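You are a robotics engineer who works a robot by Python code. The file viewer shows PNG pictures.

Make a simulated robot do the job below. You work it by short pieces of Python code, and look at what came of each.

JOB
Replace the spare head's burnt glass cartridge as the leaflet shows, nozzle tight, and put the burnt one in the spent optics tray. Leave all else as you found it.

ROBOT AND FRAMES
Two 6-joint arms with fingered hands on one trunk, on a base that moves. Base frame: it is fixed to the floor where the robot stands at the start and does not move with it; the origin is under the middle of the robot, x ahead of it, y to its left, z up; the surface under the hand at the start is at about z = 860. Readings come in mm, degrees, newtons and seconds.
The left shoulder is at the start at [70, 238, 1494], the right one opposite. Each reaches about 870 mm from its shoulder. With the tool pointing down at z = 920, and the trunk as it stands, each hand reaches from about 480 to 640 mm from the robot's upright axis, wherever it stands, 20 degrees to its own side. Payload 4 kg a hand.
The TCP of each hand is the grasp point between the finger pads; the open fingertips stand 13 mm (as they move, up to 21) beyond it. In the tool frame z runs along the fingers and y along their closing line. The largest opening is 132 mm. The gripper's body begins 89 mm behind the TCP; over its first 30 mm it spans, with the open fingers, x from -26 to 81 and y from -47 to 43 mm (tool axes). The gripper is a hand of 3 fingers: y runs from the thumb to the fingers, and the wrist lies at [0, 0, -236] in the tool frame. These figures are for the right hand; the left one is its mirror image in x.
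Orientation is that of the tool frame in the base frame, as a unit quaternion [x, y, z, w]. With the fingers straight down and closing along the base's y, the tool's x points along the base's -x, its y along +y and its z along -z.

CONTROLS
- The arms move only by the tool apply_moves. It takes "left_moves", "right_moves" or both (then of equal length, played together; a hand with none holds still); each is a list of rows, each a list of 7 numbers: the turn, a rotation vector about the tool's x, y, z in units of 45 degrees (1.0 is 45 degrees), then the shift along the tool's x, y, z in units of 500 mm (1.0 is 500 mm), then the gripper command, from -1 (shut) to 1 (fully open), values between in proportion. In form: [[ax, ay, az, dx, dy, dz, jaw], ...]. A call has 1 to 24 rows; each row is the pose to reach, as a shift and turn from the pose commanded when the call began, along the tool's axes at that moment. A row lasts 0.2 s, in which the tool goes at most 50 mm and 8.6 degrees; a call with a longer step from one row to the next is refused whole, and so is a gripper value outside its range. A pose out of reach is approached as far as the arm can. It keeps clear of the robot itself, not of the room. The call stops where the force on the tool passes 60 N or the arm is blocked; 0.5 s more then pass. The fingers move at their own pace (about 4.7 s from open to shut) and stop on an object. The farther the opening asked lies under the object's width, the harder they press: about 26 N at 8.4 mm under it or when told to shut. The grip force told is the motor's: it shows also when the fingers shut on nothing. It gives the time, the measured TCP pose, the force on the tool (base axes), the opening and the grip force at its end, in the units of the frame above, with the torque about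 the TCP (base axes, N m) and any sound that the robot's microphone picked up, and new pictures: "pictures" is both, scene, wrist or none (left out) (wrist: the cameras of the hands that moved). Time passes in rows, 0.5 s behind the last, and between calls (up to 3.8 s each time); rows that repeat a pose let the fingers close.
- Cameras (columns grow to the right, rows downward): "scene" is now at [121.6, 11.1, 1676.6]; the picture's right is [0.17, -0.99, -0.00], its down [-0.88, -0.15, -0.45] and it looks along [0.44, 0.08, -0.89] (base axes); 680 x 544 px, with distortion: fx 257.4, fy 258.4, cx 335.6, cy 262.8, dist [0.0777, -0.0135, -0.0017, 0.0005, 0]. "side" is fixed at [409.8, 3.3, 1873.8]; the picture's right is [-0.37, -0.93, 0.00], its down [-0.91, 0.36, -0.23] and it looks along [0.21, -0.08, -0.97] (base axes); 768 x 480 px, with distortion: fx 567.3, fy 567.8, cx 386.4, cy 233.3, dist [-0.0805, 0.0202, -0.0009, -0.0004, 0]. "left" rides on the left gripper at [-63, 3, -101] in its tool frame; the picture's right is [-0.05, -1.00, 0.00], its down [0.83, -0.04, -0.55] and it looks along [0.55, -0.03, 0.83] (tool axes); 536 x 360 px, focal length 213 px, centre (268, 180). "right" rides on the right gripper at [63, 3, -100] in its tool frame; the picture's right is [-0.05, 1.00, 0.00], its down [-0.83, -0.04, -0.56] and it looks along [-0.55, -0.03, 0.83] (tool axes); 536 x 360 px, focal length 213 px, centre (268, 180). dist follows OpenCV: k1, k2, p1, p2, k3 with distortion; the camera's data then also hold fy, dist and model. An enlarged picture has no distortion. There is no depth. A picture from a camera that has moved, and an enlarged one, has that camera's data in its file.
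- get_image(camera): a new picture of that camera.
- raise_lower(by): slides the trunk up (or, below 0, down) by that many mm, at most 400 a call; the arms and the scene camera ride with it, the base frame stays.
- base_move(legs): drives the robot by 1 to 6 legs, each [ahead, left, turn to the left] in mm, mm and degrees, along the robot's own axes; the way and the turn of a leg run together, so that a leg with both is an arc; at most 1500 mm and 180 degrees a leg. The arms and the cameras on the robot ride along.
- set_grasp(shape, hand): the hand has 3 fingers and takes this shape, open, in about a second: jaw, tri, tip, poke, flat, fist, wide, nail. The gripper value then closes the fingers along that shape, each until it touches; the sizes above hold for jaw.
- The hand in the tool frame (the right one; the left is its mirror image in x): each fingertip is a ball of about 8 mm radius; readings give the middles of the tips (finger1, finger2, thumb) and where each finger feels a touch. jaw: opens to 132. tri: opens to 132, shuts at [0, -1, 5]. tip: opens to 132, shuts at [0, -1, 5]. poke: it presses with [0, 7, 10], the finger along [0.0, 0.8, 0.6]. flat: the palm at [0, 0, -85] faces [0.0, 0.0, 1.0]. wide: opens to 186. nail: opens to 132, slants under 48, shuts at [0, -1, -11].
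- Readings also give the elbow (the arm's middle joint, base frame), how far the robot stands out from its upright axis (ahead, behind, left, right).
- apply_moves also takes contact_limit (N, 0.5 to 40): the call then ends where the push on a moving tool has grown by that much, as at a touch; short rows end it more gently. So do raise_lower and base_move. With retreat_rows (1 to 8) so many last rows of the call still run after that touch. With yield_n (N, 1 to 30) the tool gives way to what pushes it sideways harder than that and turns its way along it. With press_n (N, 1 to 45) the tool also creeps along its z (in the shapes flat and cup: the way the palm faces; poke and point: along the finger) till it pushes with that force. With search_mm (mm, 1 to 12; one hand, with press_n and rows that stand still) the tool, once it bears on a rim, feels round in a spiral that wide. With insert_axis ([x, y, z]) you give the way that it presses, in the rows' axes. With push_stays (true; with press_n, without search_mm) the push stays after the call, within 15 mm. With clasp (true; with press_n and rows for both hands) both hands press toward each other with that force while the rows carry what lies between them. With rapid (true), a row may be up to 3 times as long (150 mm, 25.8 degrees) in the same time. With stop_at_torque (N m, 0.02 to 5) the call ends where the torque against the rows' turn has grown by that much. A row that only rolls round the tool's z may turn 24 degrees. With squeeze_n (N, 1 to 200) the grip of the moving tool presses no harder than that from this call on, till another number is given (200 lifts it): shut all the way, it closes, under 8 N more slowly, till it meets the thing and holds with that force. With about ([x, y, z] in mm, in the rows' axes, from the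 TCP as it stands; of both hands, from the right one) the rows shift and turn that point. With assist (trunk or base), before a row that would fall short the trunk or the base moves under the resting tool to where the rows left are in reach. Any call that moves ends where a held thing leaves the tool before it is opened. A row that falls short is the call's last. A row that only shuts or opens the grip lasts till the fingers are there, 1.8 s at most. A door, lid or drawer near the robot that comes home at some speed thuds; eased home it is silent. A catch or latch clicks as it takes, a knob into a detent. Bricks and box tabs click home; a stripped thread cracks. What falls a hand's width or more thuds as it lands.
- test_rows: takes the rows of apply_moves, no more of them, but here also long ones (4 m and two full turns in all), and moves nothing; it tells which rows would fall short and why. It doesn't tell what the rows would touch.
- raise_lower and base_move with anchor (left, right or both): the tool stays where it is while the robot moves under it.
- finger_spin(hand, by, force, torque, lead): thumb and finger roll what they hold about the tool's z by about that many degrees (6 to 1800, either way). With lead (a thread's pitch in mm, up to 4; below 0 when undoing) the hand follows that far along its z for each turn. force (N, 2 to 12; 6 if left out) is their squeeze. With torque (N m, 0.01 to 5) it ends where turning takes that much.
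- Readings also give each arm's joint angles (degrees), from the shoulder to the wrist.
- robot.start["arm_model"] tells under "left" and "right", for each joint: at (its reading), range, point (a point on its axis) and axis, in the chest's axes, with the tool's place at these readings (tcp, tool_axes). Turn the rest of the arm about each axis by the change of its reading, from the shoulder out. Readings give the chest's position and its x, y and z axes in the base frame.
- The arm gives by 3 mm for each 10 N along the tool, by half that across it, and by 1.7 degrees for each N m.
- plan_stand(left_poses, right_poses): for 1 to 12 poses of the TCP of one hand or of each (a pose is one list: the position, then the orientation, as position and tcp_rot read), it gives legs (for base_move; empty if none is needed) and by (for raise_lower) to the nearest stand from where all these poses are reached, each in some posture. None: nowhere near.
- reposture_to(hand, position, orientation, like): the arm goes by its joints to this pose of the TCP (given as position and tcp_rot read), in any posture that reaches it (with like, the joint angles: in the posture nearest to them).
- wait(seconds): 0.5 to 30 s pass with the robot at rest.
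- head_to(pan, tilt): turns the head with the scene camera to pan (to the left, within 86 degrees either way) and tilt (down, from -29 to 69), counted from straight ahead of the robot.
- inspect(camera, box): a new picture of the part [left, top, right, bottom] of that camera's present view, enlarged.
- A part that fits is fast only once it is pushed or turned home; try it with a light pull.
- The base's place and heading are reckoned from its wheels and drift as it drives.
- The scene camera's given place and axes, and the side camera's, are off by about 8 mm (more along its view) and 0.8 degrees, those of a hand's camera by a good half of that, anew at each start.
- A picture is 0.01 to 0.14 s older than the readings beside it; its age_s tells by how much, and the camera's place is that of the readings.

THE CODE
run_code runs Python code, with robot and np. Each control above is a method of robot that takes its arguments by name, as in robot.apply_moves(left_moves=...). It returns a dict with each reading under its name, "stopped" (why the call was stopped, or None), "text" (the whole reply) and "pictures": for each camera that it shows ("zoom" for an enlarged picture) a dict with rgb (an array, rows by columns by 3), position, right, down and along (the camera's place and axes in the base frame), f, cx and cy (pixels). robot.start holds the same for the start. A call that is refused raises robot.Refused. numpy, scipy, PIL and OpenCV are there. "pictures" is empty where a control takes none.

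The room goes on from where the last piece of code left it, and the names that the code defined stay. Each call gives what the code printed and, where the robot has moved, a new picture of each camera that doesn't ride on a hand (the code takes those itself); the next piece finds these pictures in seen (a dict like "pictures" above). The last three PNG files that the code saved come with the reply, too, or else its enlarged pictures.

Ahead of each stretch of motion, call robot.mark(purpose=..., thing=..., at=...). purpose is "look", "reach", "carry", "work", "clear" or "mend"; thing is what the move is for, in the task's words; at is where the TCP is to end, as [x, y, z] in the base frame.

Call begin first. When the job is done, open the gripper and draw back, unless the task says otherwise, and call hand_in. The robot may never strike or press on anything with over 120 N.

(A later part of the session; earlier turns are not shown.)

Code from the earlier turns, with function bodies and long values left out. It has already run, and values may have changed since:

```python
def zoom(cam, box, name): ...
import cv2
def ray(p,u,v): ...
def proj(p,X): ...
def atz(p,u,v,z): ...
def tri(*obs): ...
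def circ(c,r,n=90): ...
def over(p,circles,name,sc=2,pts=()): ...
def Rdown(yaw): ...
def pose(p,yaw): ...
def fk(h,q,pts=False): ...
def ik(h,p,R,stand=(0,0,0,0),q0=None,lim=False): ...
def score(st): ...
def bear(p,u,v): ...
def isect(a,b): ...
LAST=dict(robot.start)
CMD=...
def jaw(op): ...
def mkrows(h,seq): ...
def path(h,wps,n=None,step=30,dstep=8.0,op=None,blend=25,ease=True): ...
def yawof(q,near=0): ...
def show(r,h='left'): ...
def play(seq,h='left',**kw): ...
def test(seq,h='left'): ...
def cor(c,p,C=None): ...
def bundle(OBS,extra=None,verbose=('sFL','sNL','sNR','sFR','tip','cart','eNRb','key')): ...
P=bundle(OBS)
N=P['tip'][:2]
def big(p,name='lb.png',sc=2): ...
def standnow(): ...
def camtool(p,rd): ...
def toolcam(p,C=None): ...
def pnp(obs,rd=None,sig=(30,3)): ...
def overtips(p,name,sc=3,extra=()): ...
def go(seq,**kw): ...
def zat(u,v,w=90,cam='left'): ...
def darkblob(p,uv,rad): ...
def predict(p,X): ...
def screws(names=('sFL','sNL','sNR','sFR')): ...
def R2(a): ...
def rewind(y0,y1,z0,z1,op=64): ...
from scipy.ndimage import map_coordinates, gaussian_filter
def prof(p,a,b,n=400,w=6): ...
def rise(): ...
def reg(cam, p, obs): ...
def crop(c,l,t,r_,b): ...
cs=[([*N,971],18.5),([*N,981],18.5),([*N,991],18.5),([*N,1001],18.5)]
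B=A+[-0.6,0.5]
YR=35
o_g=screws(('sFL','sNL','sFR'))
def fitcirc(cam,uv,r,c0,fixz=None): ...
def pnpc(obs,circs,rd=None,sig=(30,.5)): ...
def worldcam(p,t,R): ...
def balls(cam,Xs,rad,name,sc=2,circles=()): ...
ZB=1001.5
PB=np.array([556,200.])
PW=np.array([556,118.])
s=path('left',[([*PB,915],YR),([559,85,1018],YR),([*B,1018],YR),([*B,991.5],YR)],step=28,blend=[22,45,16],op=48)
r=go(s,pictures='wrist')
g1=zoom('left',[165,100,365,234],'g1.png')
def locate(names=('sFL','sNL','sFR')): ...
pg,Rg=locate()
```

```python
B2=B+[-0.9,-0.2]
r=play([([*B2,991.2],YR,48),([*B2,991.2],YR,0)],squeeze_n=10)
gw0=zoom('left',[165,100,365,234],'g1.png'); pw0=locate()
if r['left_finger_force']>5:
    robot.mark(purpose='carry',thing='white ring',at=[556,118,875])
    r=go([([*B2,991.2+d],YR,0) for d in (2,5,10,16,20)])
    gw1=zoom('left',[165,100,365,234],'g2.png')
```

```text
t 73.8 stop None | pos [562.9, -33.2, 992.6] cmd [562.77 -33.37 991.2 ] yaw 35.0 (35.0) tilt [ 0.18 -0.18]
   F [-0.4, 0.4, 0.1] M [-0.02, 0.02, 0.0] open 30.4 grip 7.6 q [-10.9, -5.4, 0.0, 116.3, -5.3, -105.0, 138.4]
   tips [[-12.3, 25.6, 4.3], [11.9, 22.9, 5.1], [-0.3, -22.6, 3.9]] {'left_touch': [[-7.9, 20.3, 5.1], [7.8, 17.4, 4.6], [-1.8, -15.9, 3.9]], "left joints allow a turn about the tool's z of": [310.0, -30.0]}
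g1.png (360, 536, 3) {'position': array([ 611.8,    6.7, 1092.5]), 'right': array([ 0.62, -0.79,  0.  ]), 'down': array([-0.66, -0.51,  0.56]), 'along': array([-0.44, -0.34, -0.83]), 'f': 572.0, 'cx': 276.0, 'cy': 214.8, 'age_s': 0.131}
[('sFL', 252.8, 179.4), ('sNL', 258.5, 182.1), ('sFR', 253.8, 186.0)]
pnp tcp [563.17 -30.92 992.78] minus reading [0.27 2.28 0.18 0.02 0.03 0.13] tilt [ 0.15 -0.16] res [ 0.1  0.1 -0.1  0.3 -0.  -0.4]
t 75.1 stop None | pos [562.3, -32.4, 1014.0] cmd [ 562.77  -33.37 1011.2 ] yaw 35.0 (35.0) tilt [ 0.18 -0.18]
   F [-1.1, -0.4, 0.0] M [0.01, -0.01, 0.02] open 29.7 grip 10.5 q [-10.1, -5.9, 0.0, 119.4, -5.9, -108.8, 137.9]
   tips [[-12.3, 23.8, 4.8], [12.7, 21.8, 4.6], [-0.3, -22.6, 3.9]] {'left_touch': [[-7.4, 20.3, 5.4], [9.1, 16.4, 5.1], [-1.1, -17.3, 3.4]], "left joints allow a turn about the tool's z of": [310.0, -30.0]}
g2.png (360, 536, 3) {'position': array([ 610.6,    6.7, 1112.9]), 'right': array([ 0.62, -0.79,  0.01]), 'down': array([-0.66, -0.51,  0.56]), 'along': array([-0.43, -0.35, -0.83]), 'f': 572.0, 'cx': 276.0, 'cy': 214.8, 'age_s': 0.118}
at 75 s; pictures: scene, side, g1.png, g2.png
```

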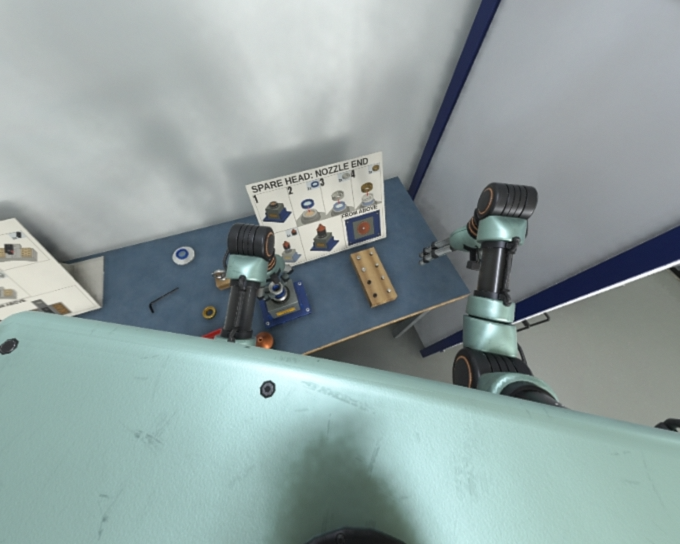

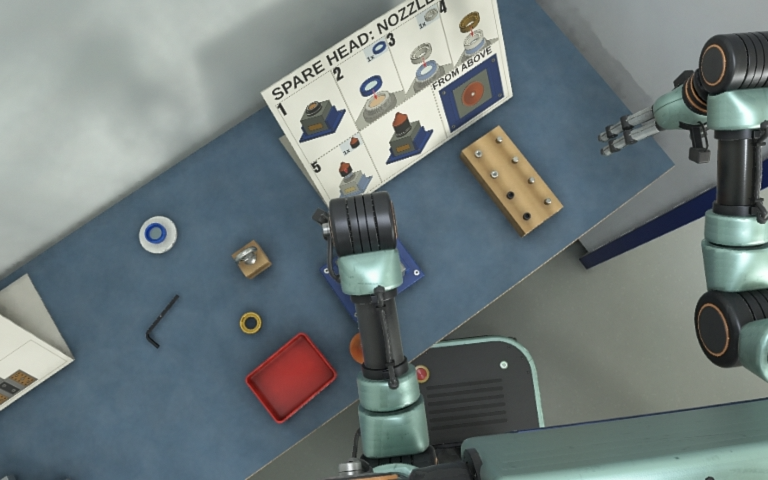

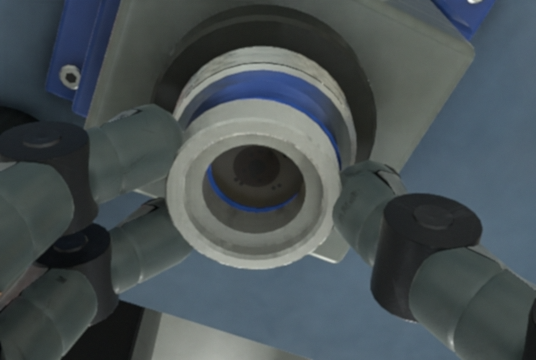

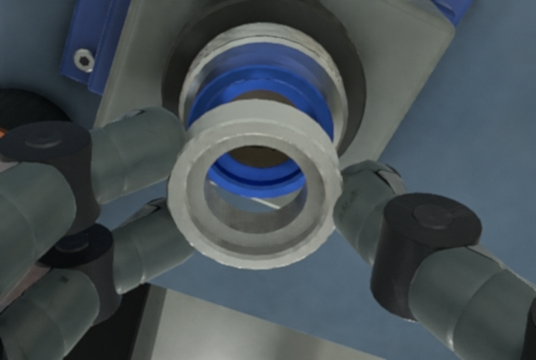

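```python
s=path('left',[([557,112,1003],YR),([*PW,880],YR)],step=28,blend=50)
print([np.round(a[0]) for a in s])
r=go(s)
s=[([*PW,z],YR,0) for z in (878,876.5,875,874,873,872,871)]
r=go(s,contact_limit=2.5,pictures='wrist'); big(r['pictures']['left'])
gw2=zoom('left',[165,100,365,234],'g2.png')
cq=zoom('scene',[262,276,300,308],'cq.png'); cq_old=cq
```

```text
[array([ 562.,  -25., 1011.]), array([ 562.,   -8., 1010.]), array([ 561.,   17., 1008.]), array([ 560.,   42., 1007.]), array([ 559.,   67., 1005.]), array([558.,  91., 998.]), array([557., 108., 980.]), array([557., 114., 956.]), array([556., 116., 930.]), array([556., 117., 905.]), array([556., 118., 888.]), array([556., 118., 880.])]
t 78.0 stop None | pos [557.3, 117.4, 880.4] cmd [556. 118. 880.] yaw 35.0 (35.0) tilt [ 0.1  -0.33]
   F [0.3, 0.4, -0.7] M [0.0, 0.03, -0.01] open 29.4 grip 9.4 q [-19.1, 23.9, 0.0, 98.2, 23.2, -78.1, 144.2]
   tips [[-12.3, 23.8, 4.8], [12.7, 21.8, 4.6], [-0.3, -22.6, 3.9]] {'left_touch': [[-8.3, 19.8, 5.2], [9.3, 17.7, 4.8], [-0.7, -16.5, 4.1]], "left joints allow a turn about the tool's z of": [310.0, -20.0]}
t 79.7 stop stopped in row 6 (left hand): the force on the tool changed by as much as was asked; the commanded pose now lies on the row's line, as far along as the tool got | pos [556.4, 118.3, 873.8] cmd [556. 118. 871.] yaw 35.0 (35.0) tilt [ 0.1  -0.33]
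   F [0.8, 0.5, -0.2] M [-0.01, -0.02, 0.01] open 29.4 grip 9.8 q [-19.0, 23.4, 0.0, 97.2, 22.8, -77.3, 143.8]
   tips [[-12.3, 23.8, 4.8], [12.7, 21.8, 4.6], [-0.3, -22.6, 3.9]] {'left_touch': [[-8.2, 19.9, 4.9], [8.5, 17.4, 5.5], [-0.7, -17.3, 4.4]], "left joints allow a turn about the tool's z of": [310.0, -20.0], 'stopped in row 6 (left hand)': "the force on the tool changed by as much as was asked; the commanded pose now lies on the row's line, as far along as the tool got"}
g2.png (360, 536, 3) {'position': array([607.1, 157.7, 974.1]), 'right': array([ 0.62, -0.79,  0.  ]), 'down': array([-0.66, -0.51,  0.56]), 'along': array([-0.44, -0.35, -0.83]), 'f': 572.0, 'cx': 276.0, 'cy': 214.8, 'age_s': 0.117}
cq.png (545, 680, 3) {'position': array([ 281.3, -166.4, 1676.7]), 'right': array([-0.11, -0.99,  0.  ]), 'down': array([-0.89,  0.1 , -0.45]), 'along': array([ 0.45, -0.05, -0.89]), 'f': 4236.3, 'cx': 1234.2, 'cy': -204.7, 'age_s': 0.104}
at 80 s; pictures: scene, side, lb.png, g2.png, cq.png
```

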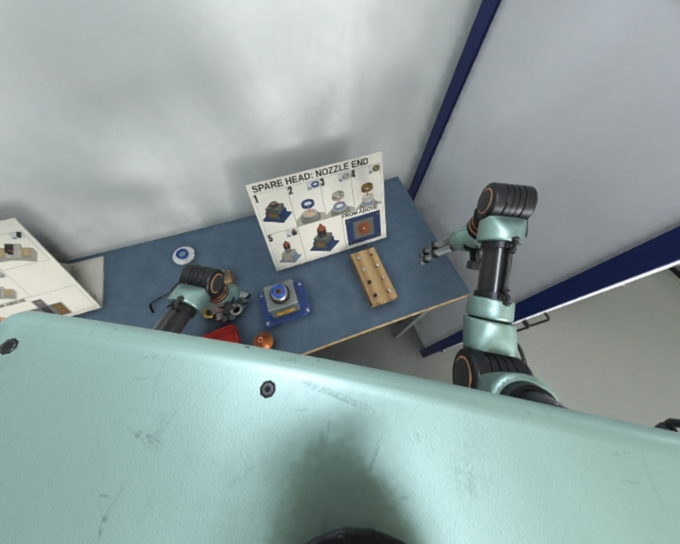

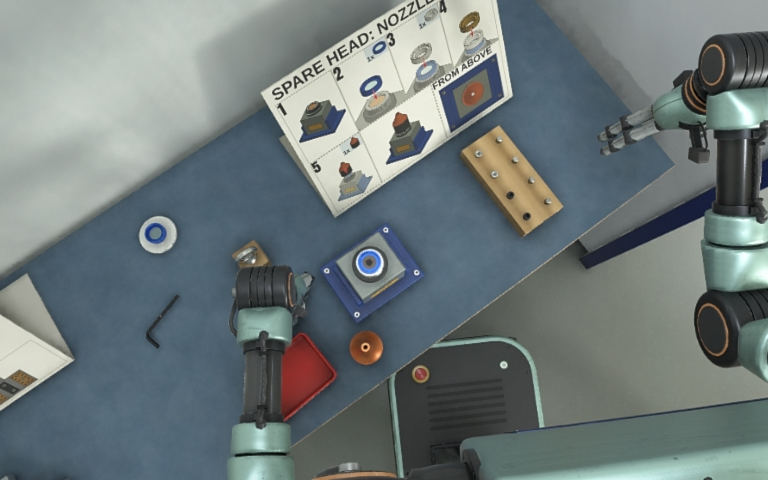

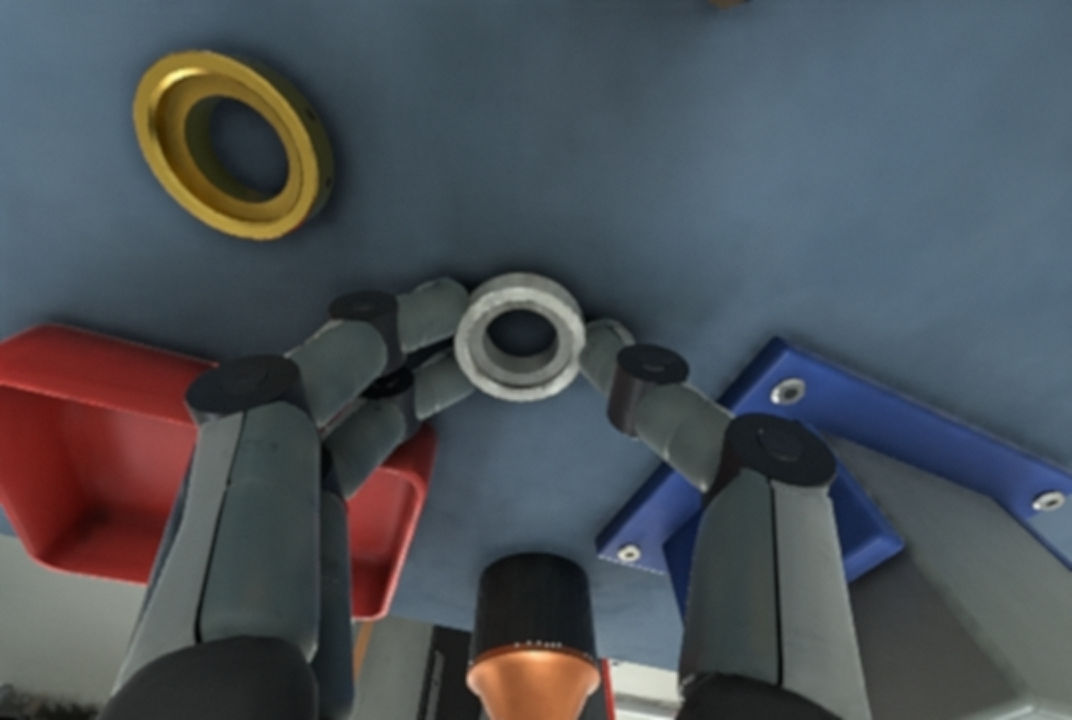

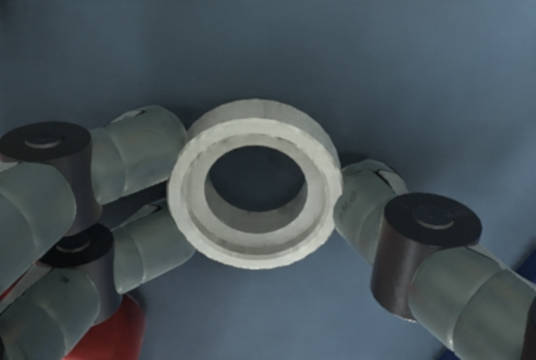

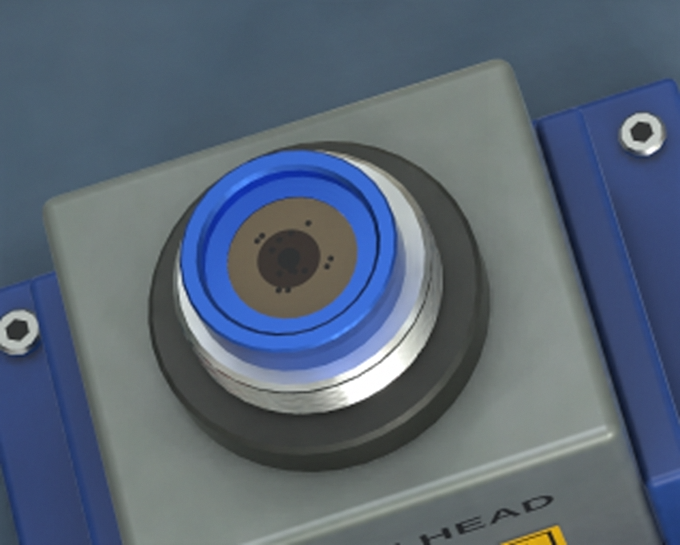

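```python
CMD['left']=[np.array([*PW,873.8]),YR,0]
robot.mark(purpose='clear',thing='white ring',at=[556,118,905])
r=play([(CMD['left'][0],YR,48)])
gw3=zoom('left',[165,100,365,234],'g2.png'); white_rd=dict(LAST)
robot.mark(purpose='reach',thing='burnt glass cartridge',at=[float(B[0]),float(B[1]),983])
B3=B+[-0.7,-0.1]
s=path('left',[([557,114,1010],YR),([*B3,1010],YR),([*B3,982.5],YR)],step=28,blend=[50,16],op=48)
r=go(s,pictures='wrist')
g1=zoom('left',[165,100,365,234],'g1.png')
pg,Rg=locate()
balls(worldcam(g1,pg,Rg),[],8,'g1.png',circles=cs[:2])
```

```text
t 81.2 stop None | pos [556.3, 118.4, 873.9] cmd [556.  118.  873.8] yaw 35.0 (35.0) tilt [ 0.1  -0.33]
   F [0.1, -0.9, 0.6] M [-0.01, -0.02, 0.05] open 48.8 grip 0.1 q [-19.0, 23.4, 0.0, 97.2, 22.8, -77.4, 143.8]
   tips [[-11.6, 34.9, 5.7], [11.6, 32.1, 5.1], [-0.4, -33.0, 5.0]] {'left_mean force': [0.13, -0.14, 0.39], "left joints allow a turn about the tool's z of": [310.0, -20.0]}
g2.png (360, 536, 3) {'position': array([607. , 157.7, 974.3]), 'right': array([ 0.62, -0.79,  0.  ]), 'down': array([-0.66, -0.51,  0.56]), 'along': array([-0.44, -0.34, -0.83]), 'f': 572.0, 'cx': 276.0, 'cy': 214.8, 'age_s': 0.121}
t 84.2 stop None | pos [563.3, -32.0, 983.7] cmd [562.97 -33.27 982.5 ] yaw 35.0 (35.0) tilt [ 0.1  -0.33]
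   F [0.2, -0.1, -0.1] M [-0.02, 0.0, -0.01] open 48.1 grip 0.1 q [-11.0, -5.2, 0.0, 114.8, -5.0, -103.4, 138.7]
   tips [[-12.0, 31.9, 4.9], [11.6, 32.1, 5.1], [-0.4, -33.0, 5.0]] {"left joints allow a turn about the tool's z of": [310.0, -30.0]}
g1.png (360, 536, 3) {'position': array([ 612.6,    6.2, 1084.9]), 'right': array([ 0.62, -0.79,  0.  ]), 'down': array([-0.65, -0.51,  0.56]), 'along': array([-0.44, -0.35, -0.83]), 'f': 572.0, 'cx': 276.0, 'cy': 214.8, 'age_s': 0.109}
[('sFL', 253.8, 187.2), ('sNL', 257.8, 183.9), ('sFR', 249.6, 186.7)]
pnp tcp [564.2  -29.98 984.6 ] minus reading [0.9  2.02 0.9  0.03 0.04 0.12] tilt [ 0.06 -0.3 ] res [ 0.1  0.1 -0.1  0.4 -0.1 -0.4]
at 84 s; pictures: scene, side, g2.png, g1.png
```

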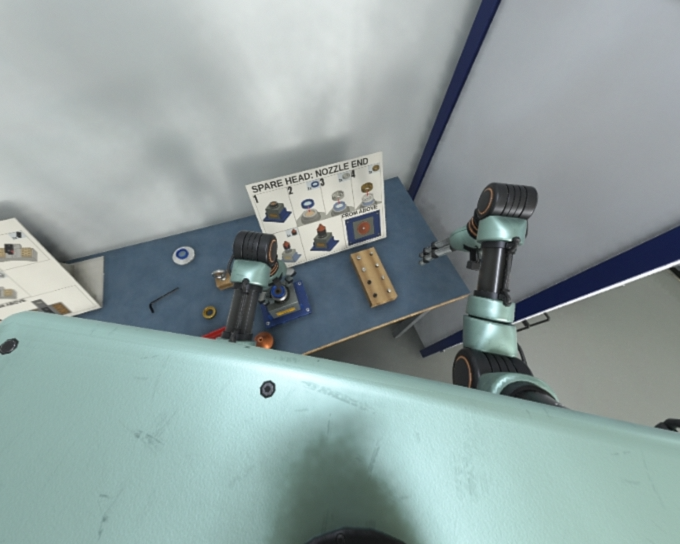

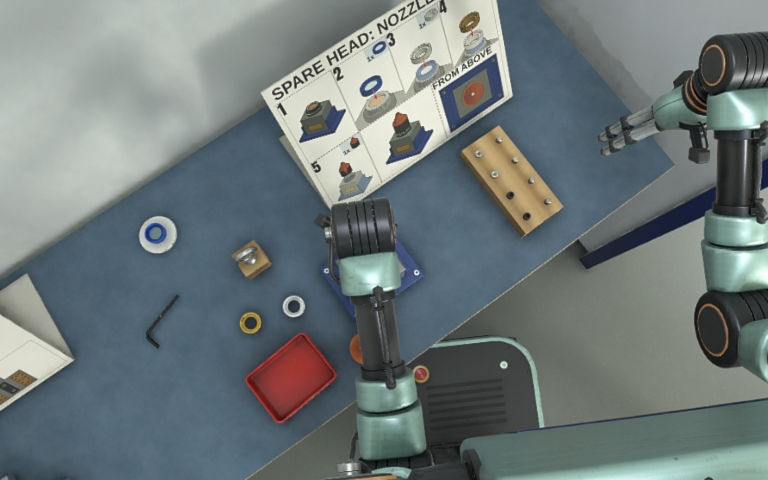

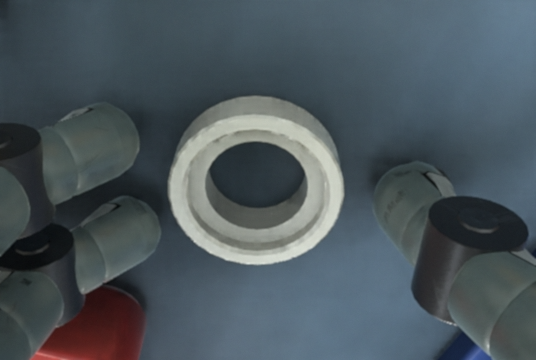

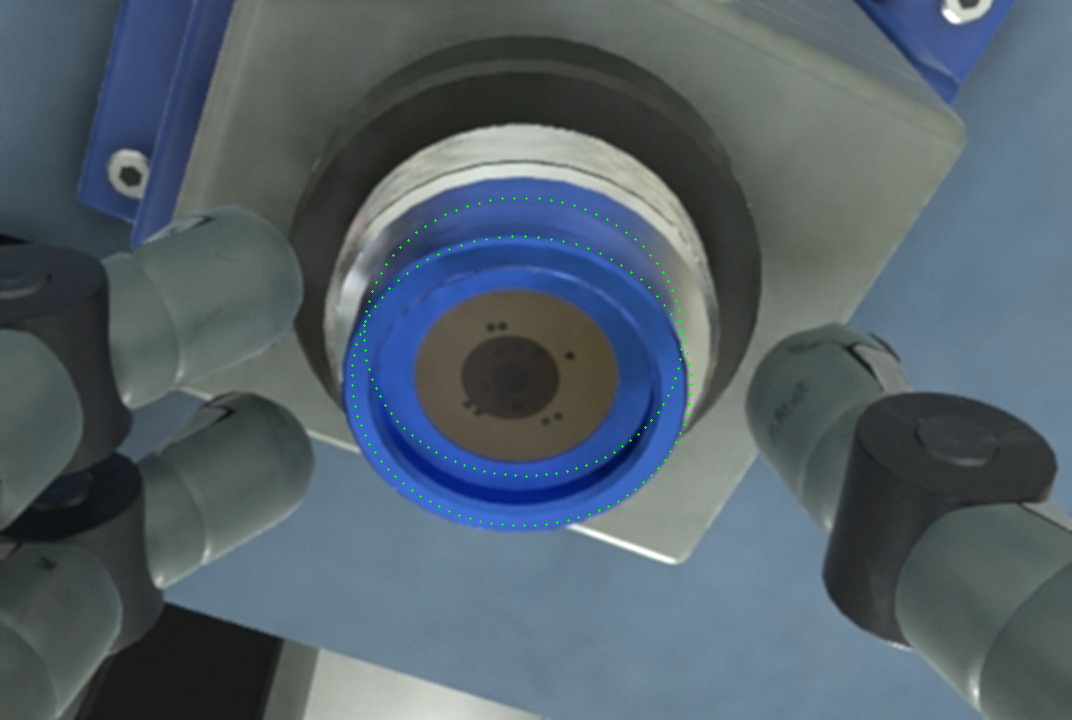

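```python
B4=B3+[-0.6,0.3]
r=play([([*B4,981.7],YR,48),([*B4,981.7],YR,0)],squeeze_n=10)
gc0=zoom('left',[165,100,365,234],'g1.png'); pc0=locate()
if r['left_finger_force']>5:
    robot.mark(purpose='carry',thing='burnt glass cartridge',at=[443,158,878])
    r=go([([*B4,981.7+d],YR,0) for d in (2,5,10,16,20)])
    gc1=zoom('left',[165,100,365,234],'g2.png')
```

```text
t 86.1 stop None | pos [562.6, -33.3, 983.9] cmd [562.37 -32.97 981.7 ] yaw 35.0 (35.0) tilt [ 0.18 -0.18]
   F [0.3, 0.7, 0.0] M [-0.01, -0.04, 0.03] open 30.4 grip 7.5 q [-11.1, -5.3, 0.0, 114.8, -5.2, -103.3, 138.6]
   tips [[-12.3, 24.9, 5.4], [11.7, 22.6, 5.4], [0.7, -23.2, 4.3]] {'left_touch': [[-8.6, 21.1, 4.5], [8.5, 17.1, 5.5], [-0.9, -17.3, 4.0]], "left joints allow a turn about the tool's z of": [310.0, -30.0]}
g1.png (360, 536, 3) {'position': array([ 612.1,    7. , 1082.9]), 'right': array([ 0.62, -0.79,  0.  ]), 'down': array([-0.66, -0.51,  0.56]), 'along': array([-0.44, -0.35, -0.83]), 'f': 572.0, 'cx': 276.0, 'cy': 214.8, 'age_s': 0.13}
[('sFL', 250.0, 176.5), ('sNL', 253.5, 185.2), ('sFR', 251.3, 189.0)]
pnp tcp [563.24 -31.17 983.75] minus reading [ 0.64  2.13 -0.15  0.02  0.03  0.12] tilt [ 0.15 -0.16] res [ 0.   0.1 -0.   0.2  0.  -0.4]
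t 87.7 stop None | pos [561.4, -32.2, 1003.9] cmd [ 562.37  -32.97 1001.7 ] yaw 35.0 (35.0) tilt [ 0.18 -0.18]
   F [-0.1, -0.6, 0.1] M [-0.04, -0.03, 0.05] open 30.9 grip 9.7 q [-10.6, -5.5, 0.0, 118.0, -5.4, -107.0, 138.2]
   tips [[-12.3, 24.9, 5.4], [11.2, 22.4, 4.4], [0.7, -23.2, 4.3]] {'left_touch': [[-7.9, 19.5, 5.1], [9.3, 17.0, 4.8], [-1.0, -16.2, 3.7]], "left joints allow a turn about the tool's z of": [310.0, -30.0]}
g2.png (360, 536, 3) {'position': array([ 612.3,    5.9, 1104.7]), 'right': array([ 0.62, -0.79,  0.01]), 'down': array([-0.66, -0.51,  0.56]), 'along': array([-0.43, -0.35, -0.83]), 'f': 572.0, 'cx': 276.0, 'cy': 214.8, 'age_s': 0.101}
at 88 s; pictures: scene, side, g1.png, g2.png
```

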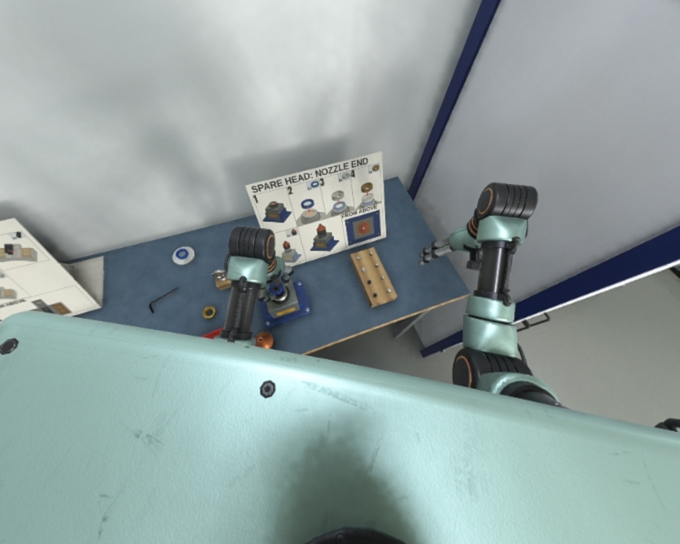

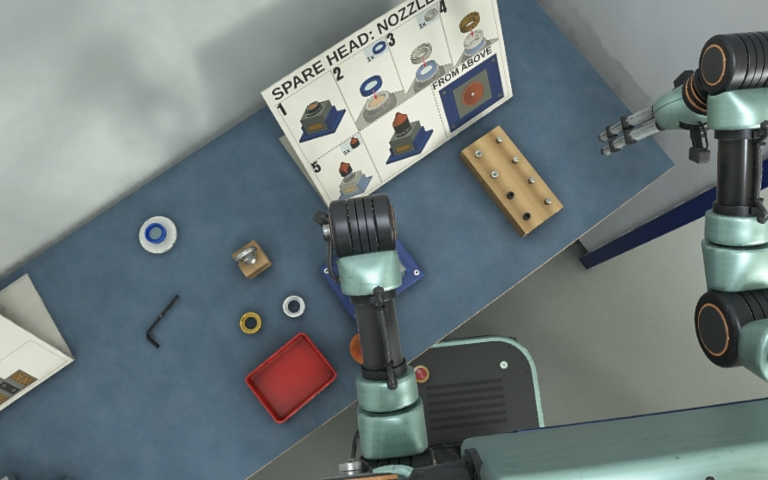

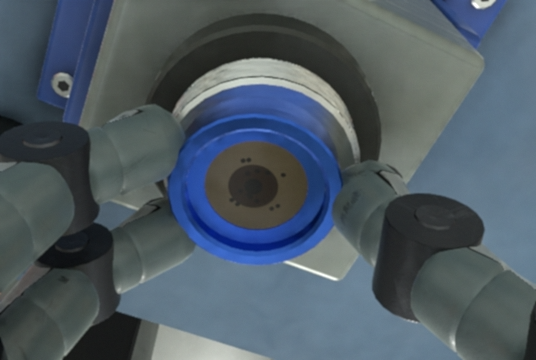

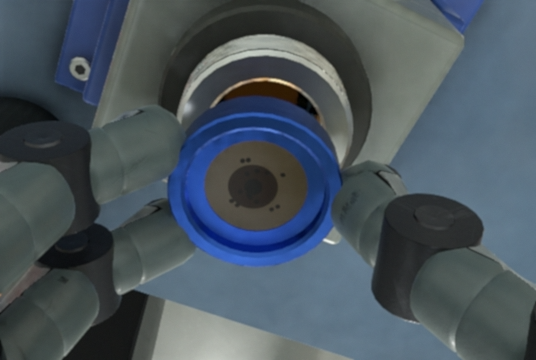

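```python
PT=np.array([442,161.])
robot.mark(purpose='carry',thing='burnt glass cartridge',at=[442,161,878])
s=path('left',[([500,70,997],25),([*PT,935],18),([*PT,886],18)],step=26,blend=[45,28])
r=go(s)
s=[([*PT,z],18,0) for z in (884,882,880.5,879,878,877,876,875,874,873)]
r=go(s,contact_limit=2.5,pictures='wrist'); big(r['pictures']['left'])
cq=zoom('scene',[262,276,300,308],'cq.png'); cq_empty=cq
cn2=zoom('scene',[160,235,240,299],'cn2.png')
```

```text
t 90.9 stop None | pos [441.2, 160.6, 885.1] cmd [442. 161. 886.] yaw 17.9 (18.0) tilt [ 0.2  -0.55]
   F [-1.3, 0.3, -0.1] M [0.0, -0.02, -0.03] open 30.6 grip 10.2 q [-43.0, 34.8, 0.0, 110.8, 27.8, -64.4, 136.5]
   tips [[-12.1, 24.3, 6.1], [11.2, 22.4, 4.4], [0.7, -23.2, 4.3]] {'left_touch': [[-7.6, 20.1, 5.0], [8.3, 16.7, 4.5], [0.7, -17.8, 4.3]], "left joints allow a turn about the tool's z of": [300.0, -30.0]}
t 92.8 stop stopped in row 7 (left hand): the force on the tool changed by as much as was asked; the commanded pose now lies on the row's line, as far along as the tool got | pos [442.0, 161.7, 878.0] cmd [442. 161. 873.] yaw 18.1 (18.0) tilt [ 0.19 -0.43]
   F [0.5, 0.3, -0.6] M [0.03, 0.0, 0.02] open 30.9 grip 10.3 q [-42.1, 33.3, 0.0, 109.0, 27.2, -64.1, 135.0]
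   tips [[-12.1, 24.3, 6.1], [11.2, 22.4, 4.4], [0.7, -23.2, 4.3]] {'left_touch': [[-8.5, 19.6, 4.6], [9.5, 17.2, 5.3], [0.7, -17.1, 3.7]], "left joints allow a turn about the tool's z of": [300.0, -30.0], 'stopped in row 7 (left hand)': "the force on the tool changed by as much as was asked; the commanded pose now lies on the row's line, as far along as the tool got"}
cq.png (545, 680, 3) {'position': array([ 280.5, -165.9, 1676.8]), 'right': array([-0.11, -0.99,  0.  ]), 'down': array([-0.89,  0.09, -0.45]), 'along': array([ 0.45, -0.05, -0.89]), 'f': 4236.3, 'cx': 1234.2, 'cy': -204.7, 'age_s': 0.132}
cn2.png (545, 680, 3) {'position': array([ 280.5, -165.9, 1676.8]), 'right': array([-0.11, -0.99,  0.  ]), 'down': array([-0.89,  0.09, -0.45]), 'along': array([ 0.45, -0.05, -0.89]), 'f': 2225.5, 'cx': 1485.4, 'cy': 236.5, 'age_s': 0.132}
at 93 s; pictures: scene, side, lb.png, cq.png, cn2.png
```

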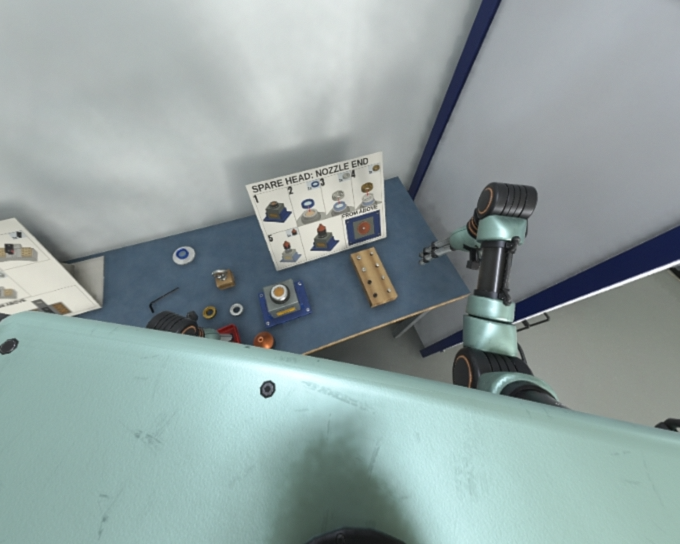

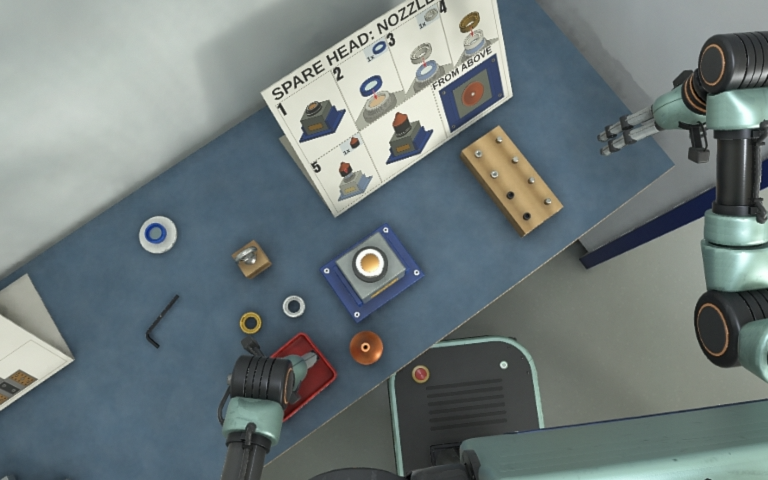

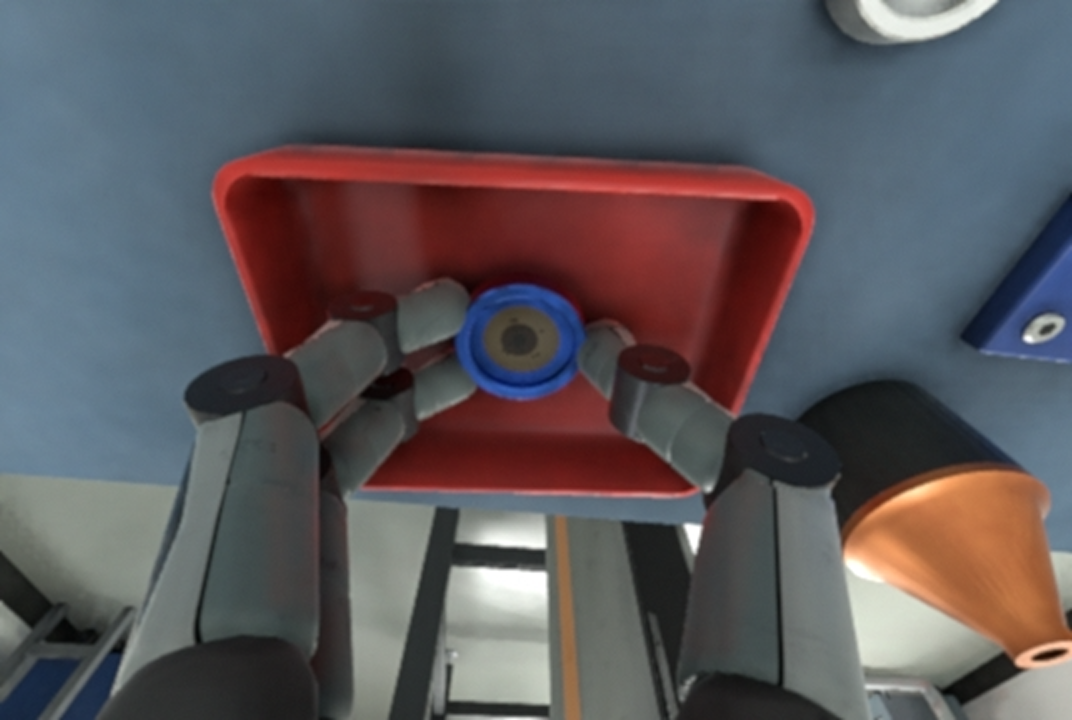

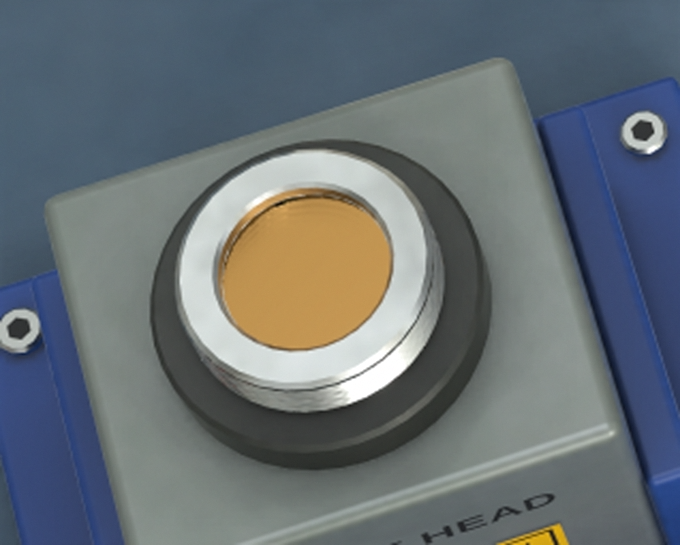

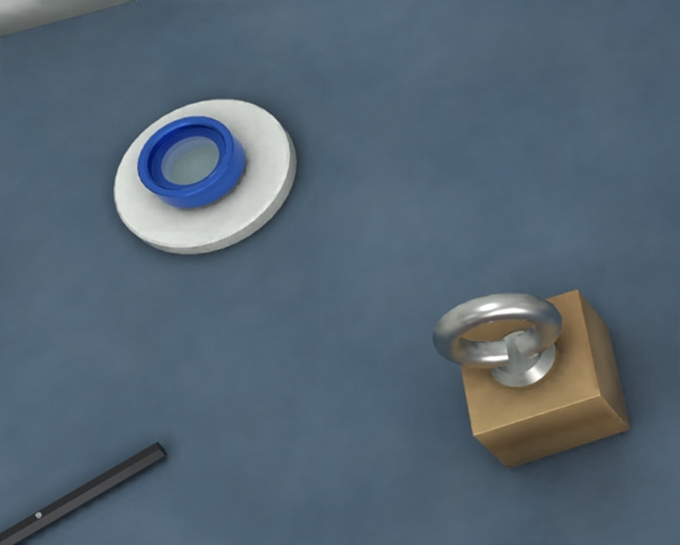

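```python
CN=cor('scene',cn2)
print('key',atz(CN,38.5,515,868.7)-P['key'],'eNRb',atz(CN,629,430,861)-P['eNRb'],'eNLt',atz(CN,474,436,P['eNLt'][2])-P['eNLt'])
print('cart',atz(CN,186,156,882.2),P['cart'])
CMD['left']=[np.array([*PT,878.3]),18,0]
PC=np.array([772.,311.]); st0=standnow()
s=path('left',[([*PT,914],18),([560,210,922],15),([680,282,962],10),([*PC,985],10)],step=30,blend=[22,50,45],op=52)
q=LAST['left_joint angles']
for p,y,o in s:
    q,e_,m=ik('left',p,Rdown(y).as_matrix(),st0,q0=q); print(np.round(p),np.round(q))
test(s)
for dz in(-70,-85,-100): print(dz,ik('left',[*PC,883],Rdown(10).as_matrix(),(*st0[:3],st0[3]+dz),q0=q))
```

```text
key [ 1.02 -1.67  0.01] eNRb [ 0.38 -1.03 -0.02] eNLt [ 0.31 -1.75  0.  ]
cart [772.16 310.82 882.2 ] [771.09 312.55 882.26]
[442. 161. 888.] [-42.  34.   0. 111.  27. -66. 136.]
[444. 162. 906.] [-44.  38.   0. 114.  29. -67. 140.]
[468. 172. 916.] [-41.  42.   0. 113.  33. -67. 140.]
[495. 183. 918.] [-37.  44.   0. 110.  37. -68. 137.]
[521. 194. 919.] [-33.  46.   0. 107.  40. -69. 134.]
[547. 206. 923.] [-29.  47.   0. 103.  42. -70. 131.]
[572. 218. 927.] [-25.  48.   0.  99.  45. -71. 127.]
[596. 232. 934.] [-21.  48.   0.  95.  47. -72. 123.]
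[620. 246. 942.] [-17.  49.   0.  91.  49. -74. 119.]
[643. 260. 950.] [-12.  49.   0.  86.  50. -75. 114.]
[668. 273. 958.] [ -6.  49.   0.  81.  50. -77. 109.]
[693. 285. 965.] [ -0.  47.   0.  75.  48. -80. 104.]
[719. 294. 972.] [  7.  46.   0.  67.  46. -81. 100.]
[745. 303. 978.] [ 15.  44.   0.  59.  42. -82.  95.]
[763. 308. 983.] [ 21.  42.   0.  53.  39. -82. 451.]
[772. 311. 985.] [ 21.  42.   0.  53.  39. -82. 451.]
every row is in reach
left fingertips at the last pose, as now bent (base frame): [[780.0, 337.0, 980.0], [757.0, 331.0, 980.0], [776.0, 289.0, 981.0]]
-70 (array([ 21.03,  42.33,   0.  ,  52.57,  39.37, -82.28, 451.38]), np.float64(31.192971060366194), np.float64(-279.3823434554788))
-85 (array([ 21.03,  42.33,   0.  ,  52.57,  39.37, -82.28, 451.38]), np.float64(17.4266216763734), np.float64(-279.3823434554788))
-100 (array([ 21.03,  42.33,   0.  ,  52.57,  39.37, -82.28, 451.38]), np.float64(9.185676079094657), np.float64(-279.3823434554788))
at 93 s; pictures: scene, side
```

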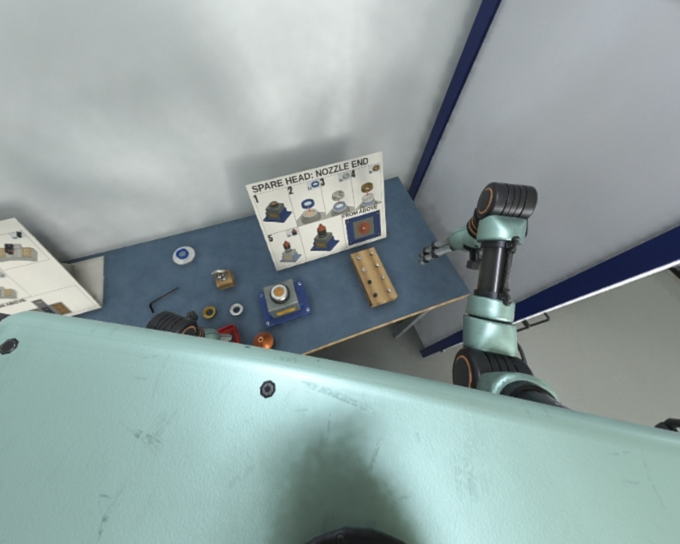

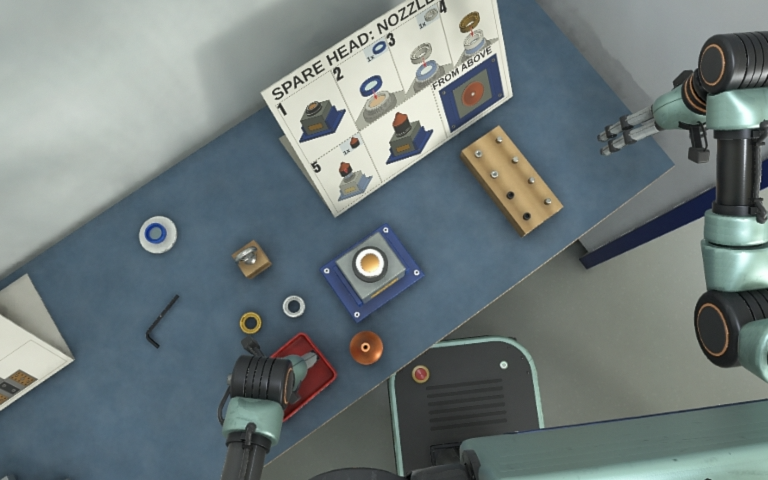

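```python
SD=cor('side',seen['side']); e1=atz(SD,130,187,861); e2=atz(SD,262,106,861)
nrm=np.array([e1[1]-e2[1],e2[0]-e1[0]]);nrm/=np.linalg.norm(nrm); print(e1,e2,'edge distance',(e1[:2]-PC)@nrm)
YC=72
s=path('left',[([*PT,914],18),([560,210,922],32),([680,282,962],54),([*PC,985],YC)],step=30,blend=[22,50,45],op=50)
print(robot.test_rows(left_moves=mkrows('left',s+[([*PC,960],YC,50)]))['text'])
if (e1[:2]-PC)@nrm>75:
    robot.mark(purpose='clear',thing='burnt glass cartridge',at=[442,161,914])
    r=play([(CMD['left'][0],18,48)])
    robot.mark(purpose='reach',thing='new glass cartridge',at=[772,311,884])
    r=go(s,pictures='wrist'); lh=r['pictures']['left']; big(lh)
    h1=zoom('left',[190,50,350,157],'h1.png')
```

```text
[882.23 339.31 861.  ] [945.25  51.4  861.  ] edge distance 113.73826648121496
every row is in reach
left fingertips at the last pose, as now bent (base frame): [[753.0, 330.0, 955.0], [748.0, 306.0, 955.0], [794.0, 304.0, 956.0]]
t 94.3 stop None | pos [441.2, 161.6, 878.9] cmd [442.  161.  878.3] yaw 18.1 (18.0) tilt [ 0.17 -0.32]
   F [-0.2, 1.1, 2.2] M [0.07, 0.05, 0.02] open 49.3 grip 0.0 q [-42.1, 33.4, 0.0, 109.1, 27.2, -64.2, 135.1]
   tips [[-11.7, 32.1, 5.4], [12.8, 35.4, 4.5], [-1.2, -32.8, 4.1]] {'left_mean force': [0.13, -0.18, 0.52], 'left_touch': [None, [11.2, 36.1, 14.7], None], "left joints allow a turn about the tool's z of": [300.0, -30.0]}
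t 98.9 stop None | pos [773.0, 311.5, 984.9] cmd [772. 311. 985.] yaw 72.0 (72.0) tilt [ 0.2  -0.28]
   F [-0.7, 0.2, 0.5] M [0.0, -0.01, -0.01] open 49.3 grip 0.1 q [22.5, 42.6, 0.0, 50.8, 39.4, -82.1, 152.2]
   tips [[-11.8, 32.8, 4.4], [11.3, 32.9, 5.9], [-0.6, -34.2, 4.2]] {"left joints allow a turn about the tool's z of": [320.0, -20.0]}
h1.png (360, 536, 3) {'position': array([ 789.4,  372.4, 1085.8]), 'right': array([ 0.97, -0.26,  0.  ]), 'down': array([-0.22, -0.8 ,  0.56]), 'along': array([-0.14, -0.54, -0.83]), 'f': 715.0, 'cx': 261.3, 'cy': 436.3, 'age_s': 0.111}
at 99 s; pictures: scene, side, lb.png, h1.png
```

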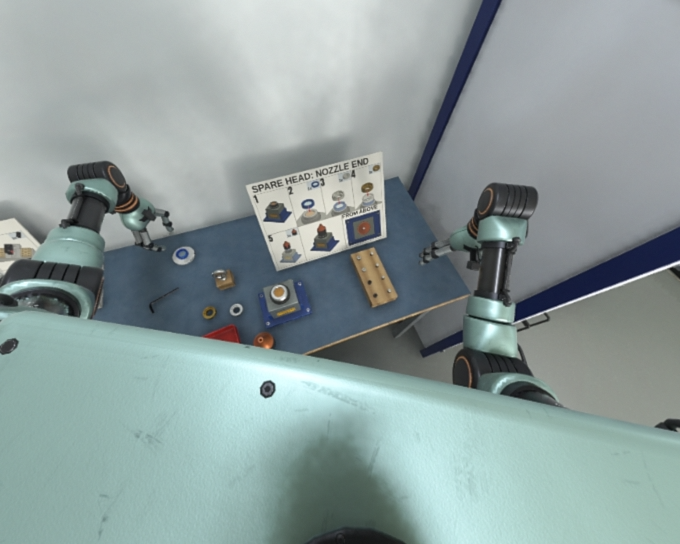

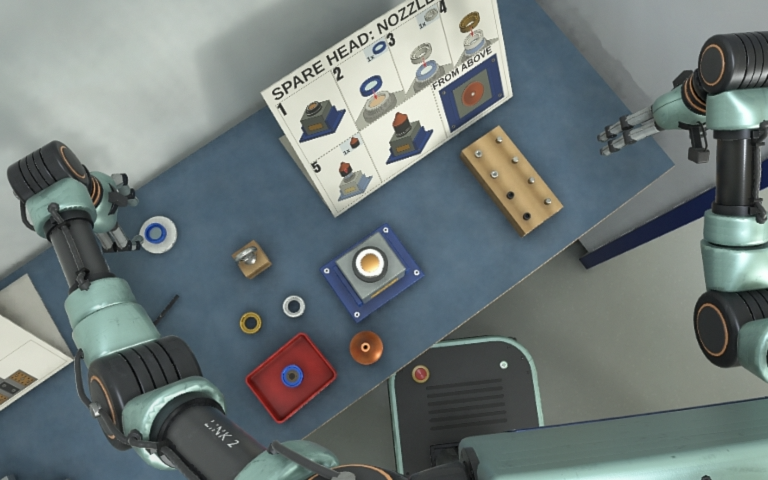

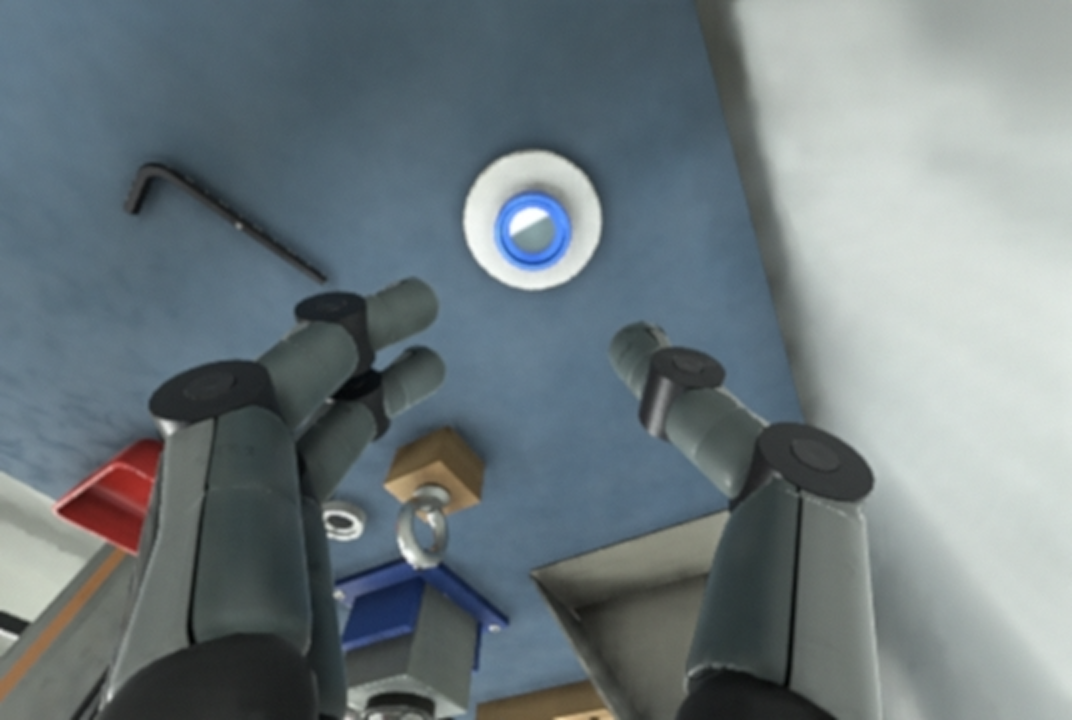

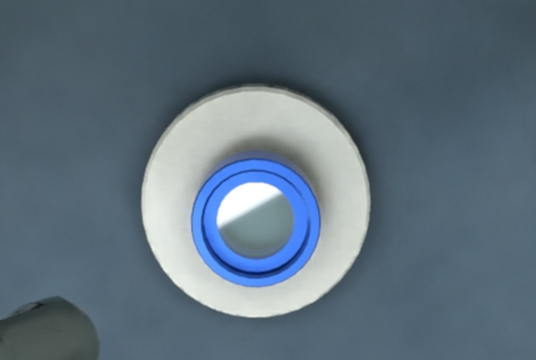

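```python
r=robot.raise_lower(by=-80); CMD['left'][0]=CMD['left'][0]+[0,0,-80]; show(r); print(r['trunk travel left (down, up)'],r['chest position'])
h2=zoom('left',[165,80,365,214],'h2.png')
from scipy.spatial import ConvexHull
def mask(p,kind):
    im=cv2.GaussianBlur(p['rgb'],(0,0),1).astype(float); R_,G_,B_=im[...,0],im[...,1],im[...,2]
    if kind=='blue': return ((B_-G_)>0.33*B_)&(B_>50)
def edge_pts(p,c,r0,r1,angs,fn):
    out=[]; f=fn(cv2.GaussianBlur(p['rgb'],(0,0),1.0).astype(float))
    for a in np.radians(angs):
        t=np.arange(r0,r1,.25); q=np.array(c)+t[:,None]*[np.cos(a),np.sin(a)]
        v=map_coordinates(f,[q[:,1],q[:,0]],order=1); g=np.gradient(gaussian_filter(v,2)); out.append(q[np.argmin(g)])
    return np.array(out)
fblue=lambda im: im[...,2]-im[...,1]
def ringtool(p,pts,r=18.7):
    x,e_=fitcirc(toolcam(p),pts,r,[1,0,5]); return x,round(e_,2)
ANG=np.arange(0,181,10)
print('old cart in grip',ringtool(gc1,edge_pts(gc1,(255,188),68,95,np.arange(0,181,10),fblue)), ringtool(gc0,edge_pts(gc0,(255,188),68,95,np.arange(0,181,10),fblue)))
print('old cart open',ringtool(g1,edge_pts(g1,(258,188),68,95,ANG,fblue)),'by locate',Rg.inv().apply(np.array([*N,981])-pg))
print('new far',ringtool(h1,edge_pts(h1,(256,222),58,75,ANG,fblue)))
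```

```text
t 100.5 stop None | pos [772.6, 312.0, 905.8] cmd [772. 311. 905.] yaw 72.0 (72.0) tilt [ 0.2  -0.28]
   F [-0.1, -0.8, -0.5] M [0.0, 0.01, -0.01] open 49.3 grip 0.0 q [22.4, 42.7, 0.0, 51.1, 39.5, -82.2, 152.3]
   tips [[-11.8, 32.8, 4.4], [11.3, 32.9, 5.9], [-0.6, -34.2, 4.2]] {}
[-860.0, 80.0] [166.4, -144.8, 1413.8]
h2.png (360, 536, 3) {'position': array([ 788.9,  372.5, 1006.1]), 'right': array([ 0.97, -0.26,  0.01]), 'down': array([-0.22, -0.8 ,  0.56]), 'along': array([-0.14, -0.54, -0.83]), 'f': 572.0, 'cx': 276.0, 'cy': 268.4, 'age_s': 0.122}
old cart in grip (array([3.47, 1.92, 4.88]), np.float64(1.08)) (array([2.59, 1.82, 4.34]), np.float64(1.1))
old cart open (array([1.9 , 1.12, 3.14]), np.float64(0.16)) by locate [1.49 0.39 3.6 ]
new far (array([ -45.77,   -0.41, -102.95]), np.float64(0.0))
at 100 s; pictures: scene, side, h2.png
```

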